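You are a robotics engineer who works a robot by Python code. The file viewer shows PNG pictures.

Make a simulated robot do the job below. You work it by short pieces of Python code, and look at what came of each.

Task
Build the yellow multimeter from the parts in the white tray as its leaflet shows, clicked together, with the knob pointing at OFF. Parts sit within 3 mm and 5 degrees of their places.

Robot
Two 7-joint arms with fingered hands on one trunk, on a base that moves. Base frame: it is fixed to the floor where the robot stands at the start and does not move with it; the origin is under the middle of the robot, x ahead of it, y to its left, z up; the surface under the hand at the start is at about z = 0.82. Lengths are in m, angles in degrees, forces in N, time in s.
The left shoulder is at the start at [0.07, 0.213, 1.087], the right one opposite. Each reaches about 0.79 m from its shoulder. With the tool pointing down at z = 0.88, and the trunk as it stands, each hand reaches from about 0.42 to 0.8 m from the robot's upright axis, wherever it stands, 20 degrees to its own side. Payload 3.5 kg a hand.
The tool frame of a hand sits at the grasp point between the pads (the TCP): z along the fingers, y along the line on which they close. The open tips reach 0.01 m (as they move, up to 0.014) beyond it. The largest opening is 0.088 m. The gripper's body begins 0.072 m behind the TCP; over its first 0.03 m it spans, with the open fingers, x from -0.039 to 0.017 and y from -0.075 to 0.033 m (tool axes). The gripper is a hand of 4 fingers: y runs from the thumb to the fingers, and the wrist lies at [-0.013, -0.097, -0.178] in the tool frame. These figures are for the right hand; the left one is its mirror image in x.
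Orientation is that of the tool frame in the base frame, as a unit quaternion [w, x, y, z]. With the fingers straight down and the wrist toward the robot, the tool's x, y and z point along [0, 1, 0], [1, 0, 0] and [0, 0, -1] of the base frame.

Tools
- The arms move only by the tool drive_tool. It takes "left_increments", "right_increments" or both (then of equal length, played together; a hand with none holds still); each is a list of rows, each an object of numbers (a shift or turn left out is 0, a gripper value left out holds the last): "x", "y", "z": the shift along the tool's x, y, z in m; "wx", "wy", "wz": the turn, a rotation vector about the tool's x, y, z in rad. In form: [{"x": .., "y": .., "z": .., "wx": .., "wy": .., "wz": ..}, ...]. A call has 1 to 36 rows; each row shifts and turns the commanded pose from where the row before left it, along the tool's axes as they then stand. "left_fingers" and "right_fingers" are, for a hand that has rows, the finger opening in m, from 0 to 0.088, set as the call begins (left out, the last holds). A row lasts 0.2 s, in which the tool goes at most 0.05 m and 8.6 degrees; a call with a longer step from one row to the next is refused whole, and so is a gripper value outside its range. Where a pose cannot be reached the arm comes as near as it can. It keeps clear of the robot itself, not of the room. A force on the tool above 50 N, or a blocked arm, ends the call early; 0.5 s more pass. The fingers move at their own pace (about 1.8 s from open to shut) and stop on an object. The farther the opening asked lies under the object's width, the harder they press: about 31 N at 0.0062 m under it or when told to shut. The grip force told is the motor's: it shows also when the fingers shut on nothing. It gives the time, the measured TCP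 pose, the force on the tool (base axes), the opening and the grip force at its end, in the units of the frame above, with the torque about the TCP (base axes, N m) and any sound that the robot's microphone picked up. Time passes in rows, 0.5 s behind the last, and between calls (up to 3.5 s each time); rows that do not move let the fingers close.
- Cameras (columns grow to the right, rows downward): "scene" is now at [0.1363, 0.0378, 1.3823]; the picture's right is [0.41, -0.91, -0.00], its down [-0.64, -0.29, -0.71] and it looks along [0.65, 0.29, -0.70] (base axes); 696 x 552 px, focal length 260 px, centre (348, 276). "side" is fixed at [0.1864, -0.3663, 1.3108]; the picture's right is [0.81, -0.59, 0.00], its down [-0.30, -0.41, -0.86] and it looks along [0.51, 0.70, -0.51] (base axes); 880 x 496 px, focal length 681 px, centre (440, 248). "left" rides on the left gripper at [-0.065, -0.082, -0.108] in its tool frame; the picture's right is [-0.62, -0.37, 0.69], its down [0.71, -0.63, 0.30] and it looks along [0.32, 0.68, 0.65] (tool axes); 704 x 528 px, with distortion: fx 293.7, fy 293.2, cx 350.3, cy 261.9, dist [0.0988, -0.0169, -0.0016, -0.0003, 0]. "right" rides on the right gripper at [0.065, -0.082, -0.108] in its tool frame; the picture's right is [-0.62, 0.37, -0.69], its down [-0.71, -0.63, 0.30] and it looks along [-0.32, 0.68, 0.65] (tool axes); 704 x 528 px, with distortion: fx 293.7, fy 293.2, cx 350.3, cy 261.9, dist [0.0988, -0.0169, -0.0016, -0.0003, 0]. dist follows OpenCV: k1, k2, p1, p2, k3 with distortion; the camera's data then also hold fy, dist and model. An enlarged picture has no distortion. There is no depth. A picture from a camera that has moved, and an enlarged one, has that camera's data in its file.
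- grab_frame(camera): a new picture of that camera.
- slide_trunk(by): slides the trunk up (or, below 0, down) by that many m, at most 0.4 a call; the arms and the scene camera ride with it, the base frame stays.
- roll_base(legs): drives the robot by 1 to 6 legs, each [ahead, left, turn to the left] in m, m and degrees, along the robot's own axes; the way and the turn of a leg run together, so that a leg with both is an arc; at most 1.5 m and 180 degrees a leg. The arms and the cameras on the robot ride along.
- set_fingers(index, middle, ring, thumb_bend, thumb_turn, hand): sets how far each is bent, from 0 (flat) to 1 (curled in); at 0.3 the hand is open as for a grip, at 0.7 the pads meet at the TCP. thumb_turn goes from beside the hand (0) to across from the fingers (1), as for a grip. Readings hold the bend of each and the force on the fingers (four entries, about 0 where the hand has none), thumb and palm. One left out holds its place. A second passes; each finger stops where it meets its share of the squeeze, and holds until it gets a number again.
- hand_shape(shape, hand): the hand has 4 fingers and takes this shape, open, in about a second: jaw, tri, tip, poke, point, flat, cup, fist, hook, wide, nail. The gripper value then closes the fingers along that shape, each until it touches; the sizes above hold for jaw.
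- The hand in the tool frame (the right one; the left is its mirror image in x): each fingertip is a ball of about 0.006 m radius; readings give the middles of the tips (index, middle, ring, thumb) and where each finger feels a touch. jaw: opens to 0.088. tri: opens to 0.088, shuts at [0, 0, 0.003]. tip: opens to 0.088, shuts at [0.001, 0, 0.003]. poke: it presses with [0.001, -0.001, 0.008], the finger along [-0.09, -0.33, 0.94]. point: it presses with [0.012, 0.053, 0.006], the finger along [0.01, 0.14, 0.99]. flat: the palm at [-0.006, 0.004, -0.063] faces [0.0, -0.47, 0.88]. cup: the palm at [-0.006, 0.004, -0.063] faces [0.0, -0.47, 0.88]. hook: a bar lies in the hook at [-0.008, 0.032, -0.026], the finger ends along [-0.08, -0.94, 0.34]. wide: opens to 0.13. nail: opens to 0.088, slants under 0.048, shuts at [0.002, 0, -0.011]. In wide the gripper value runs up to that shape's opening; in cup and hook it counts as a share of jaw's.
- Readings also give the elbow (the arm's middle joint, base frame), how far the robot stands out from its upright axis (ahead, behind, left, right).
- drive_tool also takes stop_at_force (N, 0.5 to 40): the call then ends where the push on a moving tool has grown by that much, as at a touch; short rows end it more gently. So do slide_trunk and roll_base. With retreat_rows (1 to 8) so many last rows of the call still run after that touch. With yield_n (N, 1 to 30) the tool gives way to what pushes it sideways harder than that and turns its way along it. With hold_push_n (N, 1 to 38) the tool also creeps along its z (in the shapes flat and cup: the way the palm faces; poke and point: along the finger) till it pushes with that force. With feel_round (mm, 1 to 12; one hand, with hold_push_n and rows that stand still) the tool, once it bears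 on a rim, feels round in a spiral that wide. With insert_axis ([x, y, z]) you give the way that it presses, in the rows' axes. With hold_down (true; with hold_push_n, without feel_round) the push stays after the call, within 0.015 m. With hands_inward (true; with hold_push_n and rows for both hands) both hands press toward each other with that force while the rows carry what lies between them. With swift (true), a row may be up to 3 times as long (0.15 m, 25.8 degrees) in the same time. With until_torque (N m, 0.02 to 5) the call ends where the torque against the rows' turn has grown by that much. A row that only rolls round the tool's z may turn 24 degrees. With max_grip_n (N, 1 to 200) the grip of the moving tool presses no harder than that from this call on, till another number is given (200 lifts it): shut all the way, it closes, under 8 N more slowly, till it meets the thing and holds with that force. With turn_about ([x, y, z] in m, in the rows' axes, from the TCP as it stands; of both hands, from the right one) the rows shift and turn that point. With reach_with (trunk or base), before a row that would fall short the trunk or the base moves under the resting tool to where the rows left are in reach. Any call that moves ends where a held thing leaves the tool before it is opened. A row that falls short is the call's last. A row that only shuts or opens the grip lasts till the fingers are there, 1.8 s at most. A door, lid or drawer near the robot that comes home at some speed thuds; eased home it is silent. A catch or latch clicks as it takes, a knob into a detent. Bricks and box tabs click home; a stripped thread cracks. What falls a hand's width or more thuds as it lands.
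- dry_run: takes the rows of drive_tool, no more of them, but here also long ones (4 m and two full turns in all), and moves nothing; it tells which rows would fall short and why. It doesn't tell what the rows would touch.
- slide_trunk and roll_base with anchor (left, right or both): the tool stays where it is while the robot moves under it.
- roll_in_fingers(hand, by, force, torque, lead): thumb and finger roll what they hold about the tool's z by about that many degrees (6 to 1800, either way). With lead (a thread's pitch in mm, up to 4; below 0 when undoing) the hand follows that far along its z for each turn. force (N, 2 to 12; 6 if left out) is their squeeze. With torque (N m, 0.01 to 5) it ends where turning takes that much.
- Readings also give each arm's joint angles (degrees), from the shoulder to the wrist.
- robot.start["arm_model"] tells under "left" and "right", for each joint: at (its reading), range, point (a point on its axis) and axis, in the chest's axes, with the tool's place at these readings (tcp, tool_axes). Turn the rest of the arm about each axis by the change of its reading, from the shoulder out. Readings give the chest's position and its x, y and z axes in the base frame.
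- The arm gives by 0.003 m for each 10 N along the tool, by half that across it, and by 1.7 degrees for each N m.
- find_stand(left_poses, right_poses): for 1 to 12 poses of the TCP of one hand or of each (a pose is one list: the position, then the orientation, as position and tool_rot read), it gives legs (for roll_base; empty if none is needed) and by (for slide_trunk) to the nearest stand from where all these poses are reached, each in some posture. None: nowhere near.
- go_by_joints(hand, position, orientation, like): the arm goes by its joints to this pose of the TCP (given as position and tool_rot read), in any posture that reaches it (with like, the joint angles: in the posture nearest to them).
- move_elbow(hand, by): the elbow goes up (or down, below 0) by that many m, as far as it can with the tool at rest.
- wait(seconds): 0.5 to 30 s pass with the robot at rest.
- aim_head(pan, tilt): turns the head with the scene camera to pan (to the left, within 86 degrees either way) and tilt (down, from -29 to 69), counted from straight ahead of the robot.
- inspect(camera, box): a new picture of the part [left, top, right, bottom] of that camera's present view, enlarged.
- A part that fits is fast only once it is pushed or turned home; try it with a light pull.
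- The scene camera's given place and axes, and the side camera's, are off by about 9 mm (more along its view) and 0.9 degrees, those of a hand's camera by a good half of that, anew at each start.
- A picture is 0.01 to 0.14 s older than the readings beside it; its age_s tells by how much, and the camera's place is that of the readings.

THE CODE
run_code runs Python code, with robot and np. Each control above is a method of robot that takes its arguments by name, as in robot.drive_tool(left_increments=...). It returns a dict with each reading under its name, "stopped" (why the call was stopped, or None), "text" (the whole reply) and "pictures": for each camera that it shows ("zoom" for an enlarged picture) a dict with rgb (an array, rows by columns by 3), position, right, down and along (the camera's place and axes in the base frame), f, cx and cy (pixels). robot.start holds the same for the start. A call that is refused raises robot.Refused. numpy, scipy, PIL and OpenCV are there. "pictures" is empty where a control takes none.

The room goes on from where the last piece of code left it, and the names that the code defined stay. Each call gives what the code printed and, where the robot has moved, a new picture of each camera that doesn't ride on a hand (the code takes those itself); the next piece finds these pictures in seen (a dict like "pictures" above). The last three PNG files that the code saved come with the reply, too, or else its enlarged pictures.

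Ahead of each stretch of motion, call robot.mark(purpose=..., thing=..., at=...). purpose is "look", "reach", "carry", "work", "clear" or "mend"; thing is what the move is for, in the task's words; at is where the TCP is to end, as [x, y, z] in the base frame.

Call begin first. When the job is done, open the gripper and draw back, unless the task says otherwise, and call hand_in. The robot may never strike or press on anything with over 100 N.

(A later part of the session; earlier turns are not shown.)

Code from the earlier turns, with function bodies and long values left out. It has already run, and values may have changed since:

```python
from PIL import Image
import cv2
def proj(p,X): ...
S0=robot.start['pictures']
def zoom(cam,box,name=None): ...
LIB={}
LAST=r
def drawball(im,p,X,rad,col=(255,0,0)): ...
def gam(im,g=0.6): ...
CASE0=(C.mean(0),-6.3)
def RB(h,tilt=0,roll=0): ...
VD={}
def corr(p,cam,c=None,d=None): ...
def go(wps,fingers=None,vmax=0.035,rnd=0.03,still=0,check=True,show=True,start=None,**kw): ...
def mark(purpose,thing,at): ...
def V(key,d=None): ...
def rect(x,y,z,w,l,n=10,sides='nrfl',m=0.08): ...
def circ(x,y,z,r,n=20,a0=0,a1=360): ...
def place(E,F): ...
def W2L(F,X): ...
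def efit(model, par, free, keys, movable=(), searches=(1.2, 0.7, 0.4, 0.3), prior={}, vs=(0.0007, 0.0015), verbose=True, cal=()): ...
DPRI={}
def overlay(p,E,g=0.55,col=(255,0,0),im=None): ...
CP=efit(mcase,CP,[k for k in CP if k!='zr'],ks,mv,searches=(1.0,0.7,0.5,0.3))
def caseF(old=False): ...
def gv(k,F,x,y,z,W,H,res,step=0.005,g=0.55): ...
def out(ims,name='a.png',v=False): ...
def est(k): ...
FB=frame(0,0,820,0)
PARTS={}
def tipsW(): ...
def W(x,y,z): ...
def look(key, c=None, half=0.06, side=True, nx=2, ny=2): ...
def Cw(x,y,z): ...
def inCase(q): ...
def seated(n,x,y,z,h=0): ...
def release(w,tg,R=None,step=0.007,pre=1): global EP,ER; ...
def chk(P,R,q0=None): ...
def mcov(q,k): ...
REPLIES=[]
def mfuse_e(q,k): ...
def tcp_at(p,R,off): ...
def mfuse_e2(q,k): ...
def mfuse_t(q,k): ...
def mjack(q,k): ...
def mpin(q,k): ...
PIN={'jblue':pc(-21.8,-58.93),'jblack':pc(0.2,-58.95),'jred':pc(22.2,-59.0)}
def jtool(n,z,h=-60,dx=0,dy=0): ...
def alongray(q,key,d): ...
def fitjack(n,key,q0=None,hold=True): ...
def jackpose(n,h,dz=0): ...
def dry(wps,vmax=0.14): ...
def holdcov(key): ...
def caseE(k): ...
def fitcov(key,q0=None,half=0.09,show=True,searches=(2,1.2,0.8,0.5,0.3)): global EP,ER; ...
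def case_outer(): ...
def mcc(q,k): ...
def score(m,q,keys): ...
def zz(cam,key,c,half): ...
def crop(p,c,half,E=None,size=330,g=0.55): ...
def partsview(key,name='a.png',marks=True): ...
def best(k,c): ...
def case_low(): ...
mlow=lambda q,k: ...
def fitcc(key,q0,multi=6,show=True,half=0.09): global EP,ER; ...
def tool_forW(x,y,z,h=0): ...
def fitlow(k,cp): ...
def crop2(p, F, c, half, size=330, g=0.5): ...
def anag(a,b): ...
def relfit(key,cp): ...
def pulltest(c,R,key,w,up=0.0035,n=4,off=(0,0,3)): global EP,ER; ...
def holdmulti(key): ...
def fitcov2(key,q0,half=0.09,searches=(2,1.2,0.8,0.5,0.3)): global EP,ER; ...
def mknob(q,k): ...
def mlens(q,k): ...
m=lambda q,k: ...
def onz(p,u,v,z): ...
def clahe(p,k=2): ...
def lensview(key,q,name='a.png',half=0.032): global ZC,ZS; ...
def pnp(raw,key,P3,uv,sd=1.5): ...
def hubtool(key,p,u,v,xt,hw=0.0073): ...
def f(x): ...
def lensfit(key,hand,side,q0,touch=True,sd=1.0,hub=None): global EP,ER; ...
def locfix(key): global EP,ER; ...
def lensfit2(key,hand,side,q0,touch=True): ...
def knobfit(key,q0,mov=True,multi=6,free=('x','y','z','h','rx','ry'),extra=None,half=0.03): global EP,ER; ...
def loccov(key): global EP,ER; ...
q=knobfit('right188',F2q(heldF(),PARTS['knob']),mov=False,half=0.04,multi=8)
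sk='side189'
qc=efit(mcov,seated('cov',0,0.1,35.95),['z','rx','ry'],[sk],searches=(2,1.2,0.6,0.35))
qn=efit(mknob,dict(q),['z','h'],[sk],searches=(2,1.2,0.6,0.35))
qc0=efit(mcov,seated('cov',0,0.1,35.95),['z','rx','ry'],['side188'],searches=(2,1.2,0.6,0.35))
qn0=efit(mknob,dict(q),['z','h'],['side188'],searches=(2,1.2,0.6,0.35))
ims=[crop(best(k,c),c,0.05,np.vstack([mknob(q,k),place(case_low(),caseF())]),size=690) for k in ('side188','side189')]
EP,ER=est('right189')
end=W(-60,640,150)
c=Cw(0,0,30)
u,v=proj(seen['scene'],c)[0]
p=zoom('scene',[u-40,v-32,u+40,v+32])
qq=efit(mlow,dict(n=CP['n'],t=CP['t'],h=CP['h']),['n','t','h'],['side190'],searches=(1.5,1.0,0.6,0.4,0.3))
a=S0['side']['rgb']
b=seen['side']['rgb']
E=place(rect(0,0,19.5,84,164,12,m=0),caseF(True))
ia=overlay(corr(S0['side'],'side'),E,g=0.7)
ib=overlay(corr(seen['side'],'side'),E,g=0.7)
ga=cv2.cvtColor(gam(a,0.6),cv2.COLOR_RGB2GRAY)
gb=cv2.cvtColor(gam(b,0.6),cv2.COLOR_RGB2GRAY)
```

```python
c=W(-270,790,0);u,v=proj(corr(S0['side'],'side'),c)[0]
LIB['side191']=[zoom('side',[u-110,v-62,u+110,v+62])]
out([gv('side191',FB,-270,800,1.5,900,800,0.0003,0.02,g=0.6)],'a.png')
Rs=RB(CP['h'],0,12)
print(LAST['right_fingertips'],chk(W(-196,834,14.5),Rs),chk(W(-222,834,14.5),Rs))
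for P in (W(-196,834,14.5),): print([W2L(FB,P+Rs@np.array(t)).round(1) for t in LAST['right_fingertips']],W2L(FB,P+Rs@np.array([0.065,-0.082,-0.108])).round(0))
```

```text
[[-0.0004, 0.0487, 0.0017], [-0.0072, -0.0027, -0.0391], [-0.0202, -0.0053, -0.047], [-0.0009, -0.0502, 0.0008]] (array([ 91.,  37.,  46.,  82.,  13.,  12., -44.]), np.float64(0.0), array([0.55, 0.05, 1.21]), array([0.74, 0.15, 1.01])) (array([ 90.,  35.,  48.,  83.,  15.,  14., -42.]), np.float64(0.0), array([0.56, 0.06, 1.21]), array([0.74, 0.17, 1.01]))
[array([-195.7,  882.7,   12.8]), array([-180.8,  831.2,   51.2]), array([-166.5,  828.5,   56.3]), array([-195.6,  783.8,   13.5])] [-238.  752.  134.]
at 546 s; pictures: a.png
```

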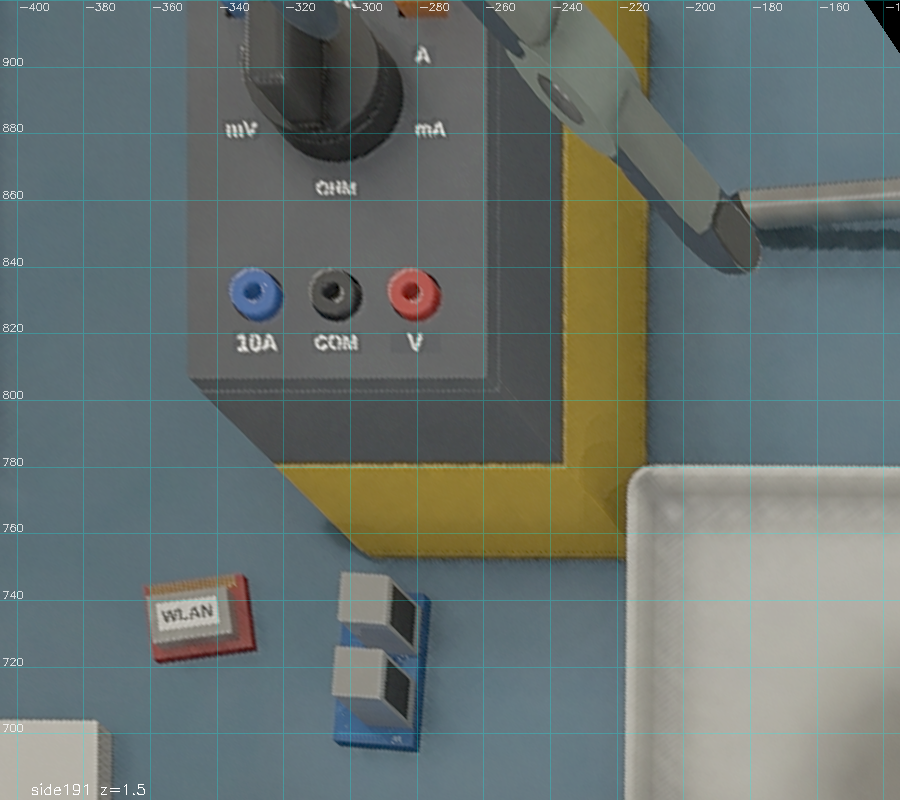

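```python
pa=W(-198,837,15)
mark("mend","yellow multimeter",W(-221.5,837,15))
r=go([(W(-190,830,75),Rs),(W(-197,837,40),Rs),(W(-198,837,24),Rs)],vmax=0.035,rnd=0.02)
look('right192',c=Cw(30,0,20))
def mright(q,k):
    Fc=caseF();return np.vstack([mcov(seated('cov',0,0.1,35.95),k)]+[place(circ(*PIN[j],37.0,2.4,12),Fc) for j in PIN])
EP,ER=est('right192');print(W2L(FB,EP).round(1),[W2L(FB,t).round(1) for t in tipsW()[[0,3]]])
p=V('side192')[0];im=gam(p['rgb'],0.6).copy()
for t in tipsW()[[0,3]]: drawball(im,p,t,0.006,(0,255,0))
Image.fromarray(im).save('a.png')
```

```text
t 549.1 stop: None | B [0.8373 0.1964 0.8427] read-cam [-3.2  1.4  0.6] h -0.18 tilt 0.27 11.75 F [0.0, -0.8, 0.2] T [-0.03, -0.01, 0.0] w 0.0822 gf 0.3 ff [0.1, 0.0, 0.0, 0.0, 0.1, 0.0]
   > right joints allow a turn about the tool's z of: [110.0, -50.0]
[-197.8  835.7   23.1] [array([-197.6,  884.4,   21.1]), array([-197.2,  785.5,   22.3])]
at 549 s; pictures: scene, side, a.png
```

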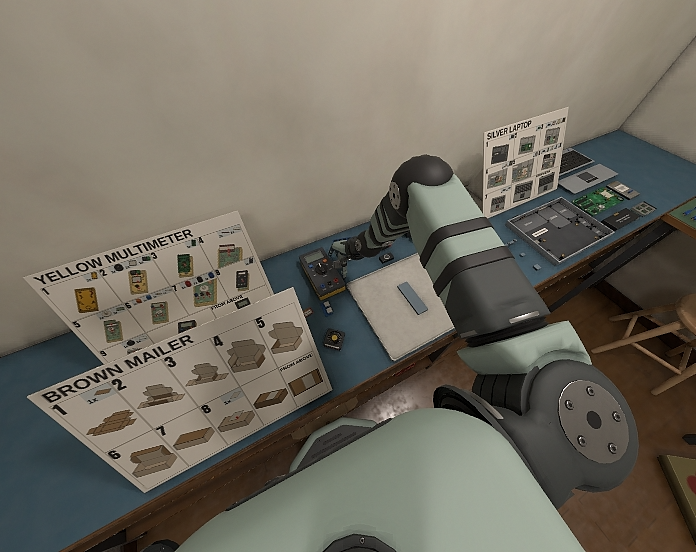

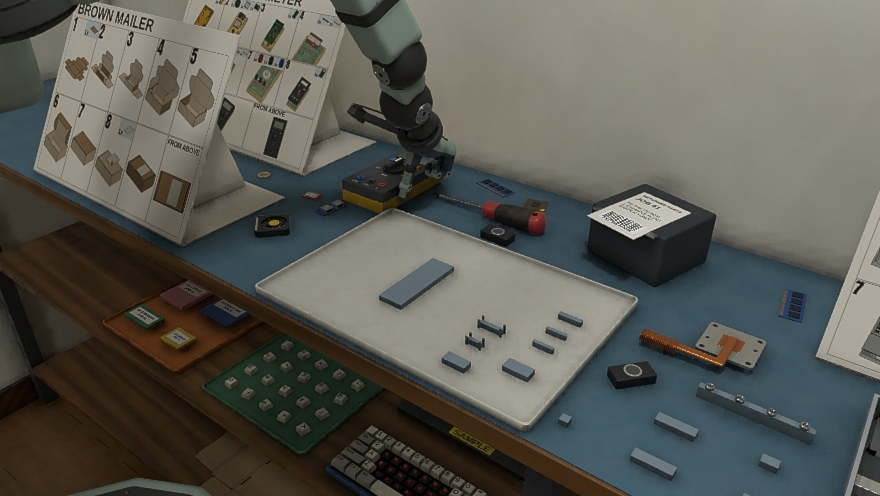

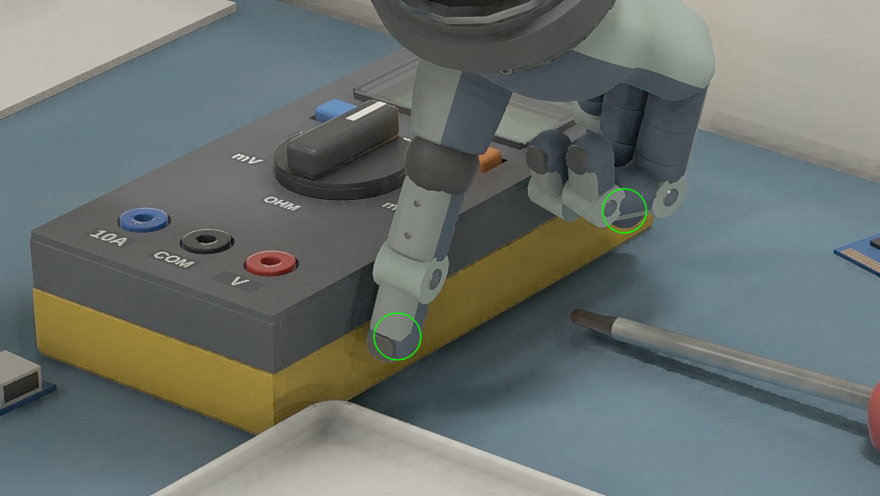

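```python
r=go([(W(-201,836,15),Rs),(W(-222,836,15),Rs)],vmax=0.004,rnd=0.003,check=False,stop_at_force=8)
print(LAST.get('right_touch'),W2L(FB,EP))
assert r['stopped'] is None
end=W(20,640,170)
mark("clear","yellow multimeter",end)
r=go([(W(-208,836,20),Rs),(W(-195,828,75),Rs),(end,RB(10,0,0))],vmax=0.035,rnd=0.012)
c=Cw(-15,0,30);u,v=proj(corr(S0['side'],'side'),c)[0]
LIB['side193']=[zoom('side',[u-73,v-41,u+74,v+42])]
C=[]
for dt in (11,13,15,17):
    qq=efit(mlow,dict(n=CP['n'],t=CP['t']+dt,h=CP['h']),['n','t','h'],['side193'],searches=(2.5,1.5,1.0,0.6,0.3),verbose=False);C.append((score(mlow,qq,['side193']),qq))
C.sort(key=lambda a:-a[0]);CP.update(C[0][1]);print(C[0])
print('case from its start',np.hypot(CP['n']-CP['n0'],CP['t']-CP['t0']),CP['h']-CP['h0'])
Image.fromarray(gam(LIB['side193'][0]['rgb'],0.6)).resize((1408,794),Image.LANCZOS).save('a.png')
u,v=proj(seen['scene'],c)[0]
p=zoom('scene',[u-40,v-32,u+40,v+32]);Image.fromarray(gam(p['rgb'],0.6)).resize((1044,828),Image.LANCZOS).save('b.png')
```

```text
t 551.6 stop: None | B [0.8367 0.2203 0.8347] read-cam [-0.3  0.2 -0.1] h -0.73 tilt 0.04 12.29 F [0.6, -1.2, -1.3] T [0.04, -0.03, -0.02] w 0.0723 gf 0.1 ff [1.0, 0.1, 0.0, 0.0, 0.6, 0.1]
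   > right joints allow a turn about the tool's z of: [110.0, -60.0]
[[0.0049, 0.0493, 0.0021], None, None, [0.0067, -0.0494, 0.0011]] [-220.4598  836.5738   14.64  ]
t 555.5 stop: None | B [ 0.6402 -0.0188  0.9915] read-cam [ 0.3  0.5 -2.2] h 10.11 tilt -0.19 -0.12 F [-0.3, 0.0, -0.7] T [-0.02, -0.04, -0.02] w 0.0829 gf 0.0 ff [0.0, 0.1, 0.0, 0.0, 0.0, 0.0]
   > right joints allow a turn about the tool's z of: [270.0, -180.0]
(np.float64(122.71337456966054), {'n': 837.2804855819261, 't': 270.83830515237713, 'h': -1.0576583752193067})
case from its start 42.81748550720756 22.84227212711149
at 556 s; pictures: scene, side, a.png, b.png
```

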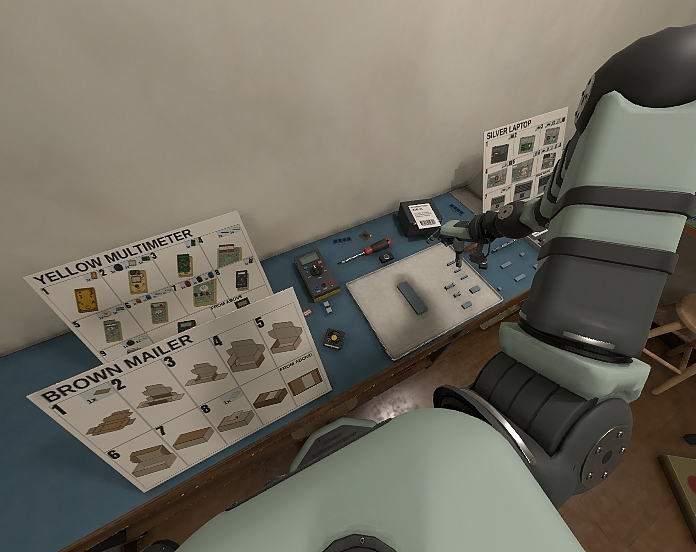

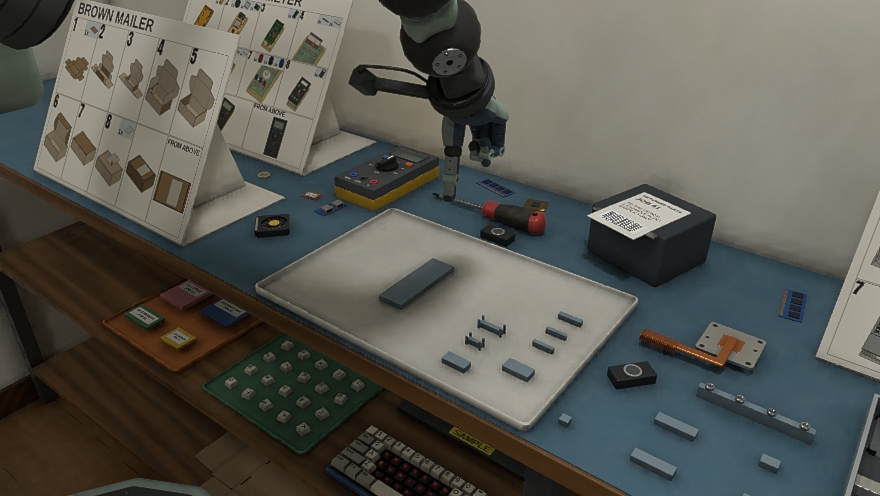

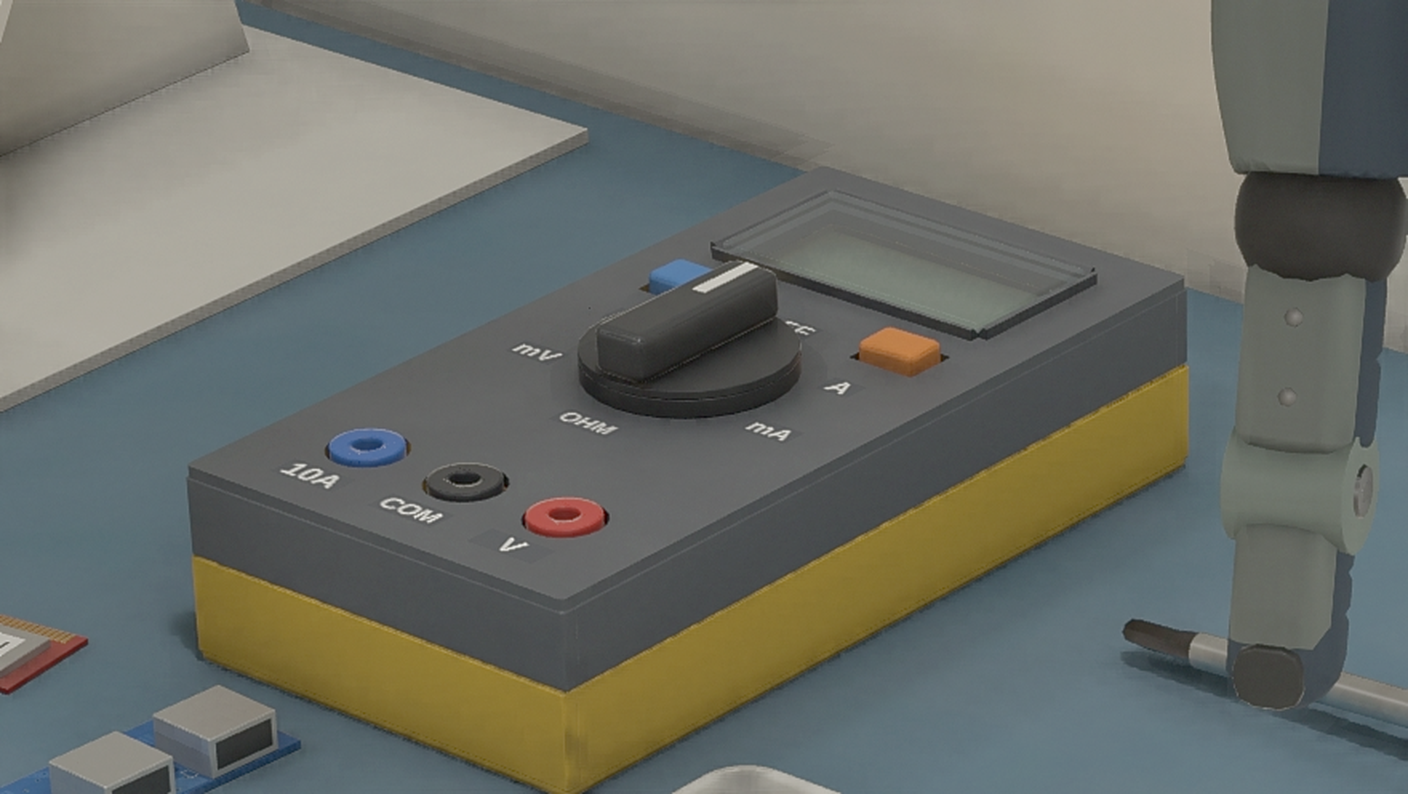

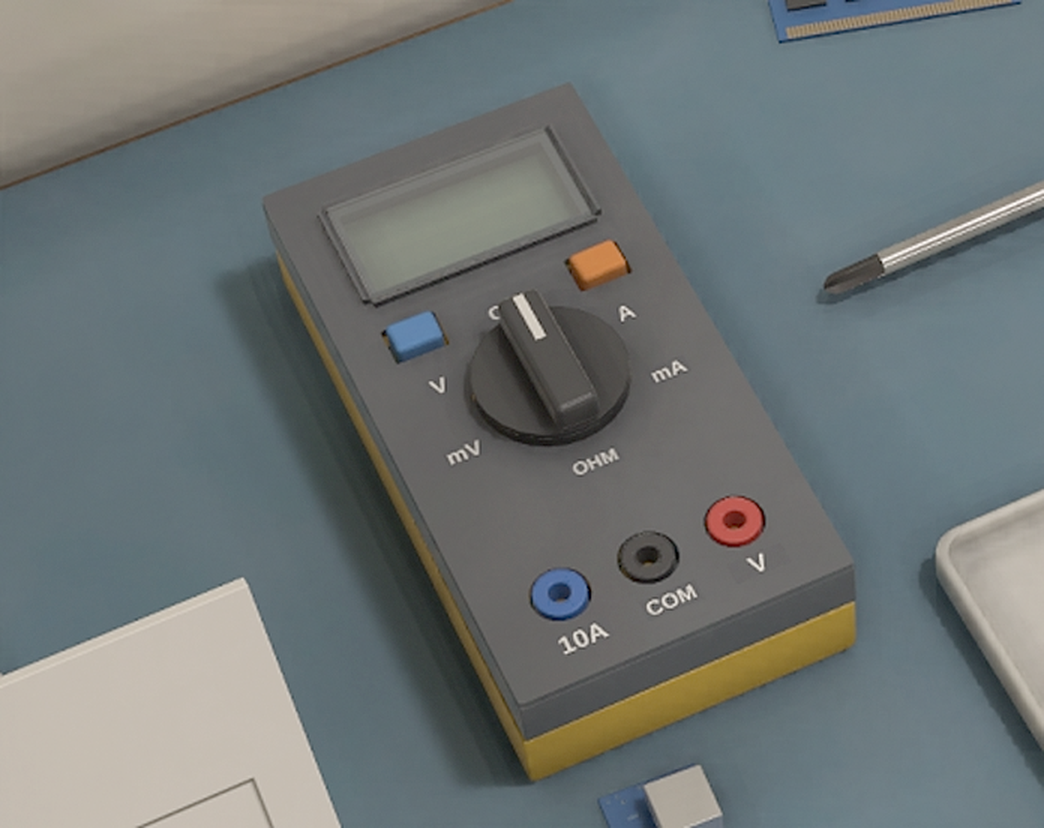

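```python
qc=efit(mcov,seated('cov',0,0.1,35.95),['x','y','h'],['side193'],searches=(1.2,0.6,0.35));print('cover',*inCase(qc))
PARTS['knob']=dict(PARTS['knob'])
qn=efit(mknob,seated('knob',0,-3,50.0),['x','y','h'],['side193'],searches=(1.0,0.6,0.35));print('knob',*inCase(qn))
for i,r in enumerate(REPLIES):
    h=[l for l in r['text'].split('\n') if l.startswith('heard')]
    if h and i>100: print(i,r['clock'],h)
c=Cw(0,0,40);Image.fromarray(crop(best('side193',c),c,0.05,np.vstack([mknob(qn,'side193'),place(rect(0,54,37.6,57.8,30,12),caseF())]),size=900)).save('a.png')
```

```text
x=-270.64(0.06) y=837.07(0.06) h=-0.77(0.07)
   side193 inl 163/200 med 0.026 
cover [ 0.21 -0.21 35.95] [0.28 0.   0.  ]
x=-270.62(0.10) y=834.15(0.12) h=0.70(0.74)
   side193 inl 63/68 med 0.068 
knob [ 0.27 -3.12 50.  ] [1.76 0.   0.  ]
103 402.8 ['heard: snap']
113 424.8 ['heard: pop']
124 447.3 ['heard: snap']
138 474.8 ['heard: snap']
156 516.8 ['heard: snap']
165 537.9 ['heard: snap']
at 556 s; pictures: a.png
```

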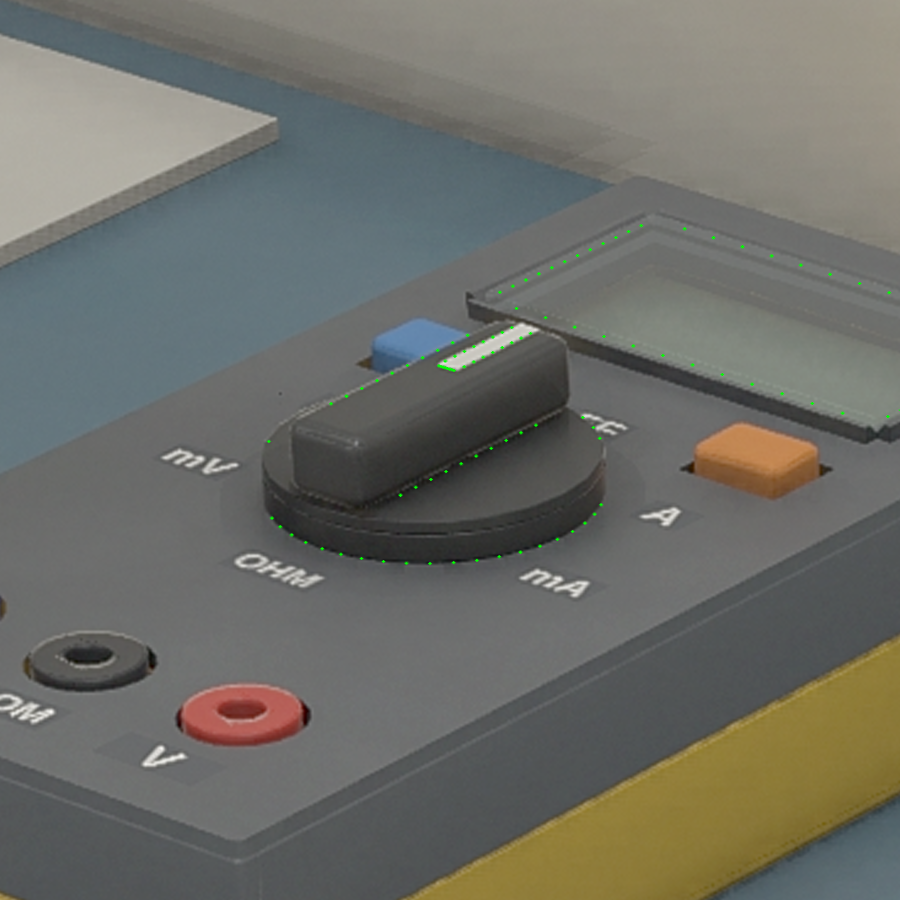

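Request:
hand_in()

```text
Handed in.
```

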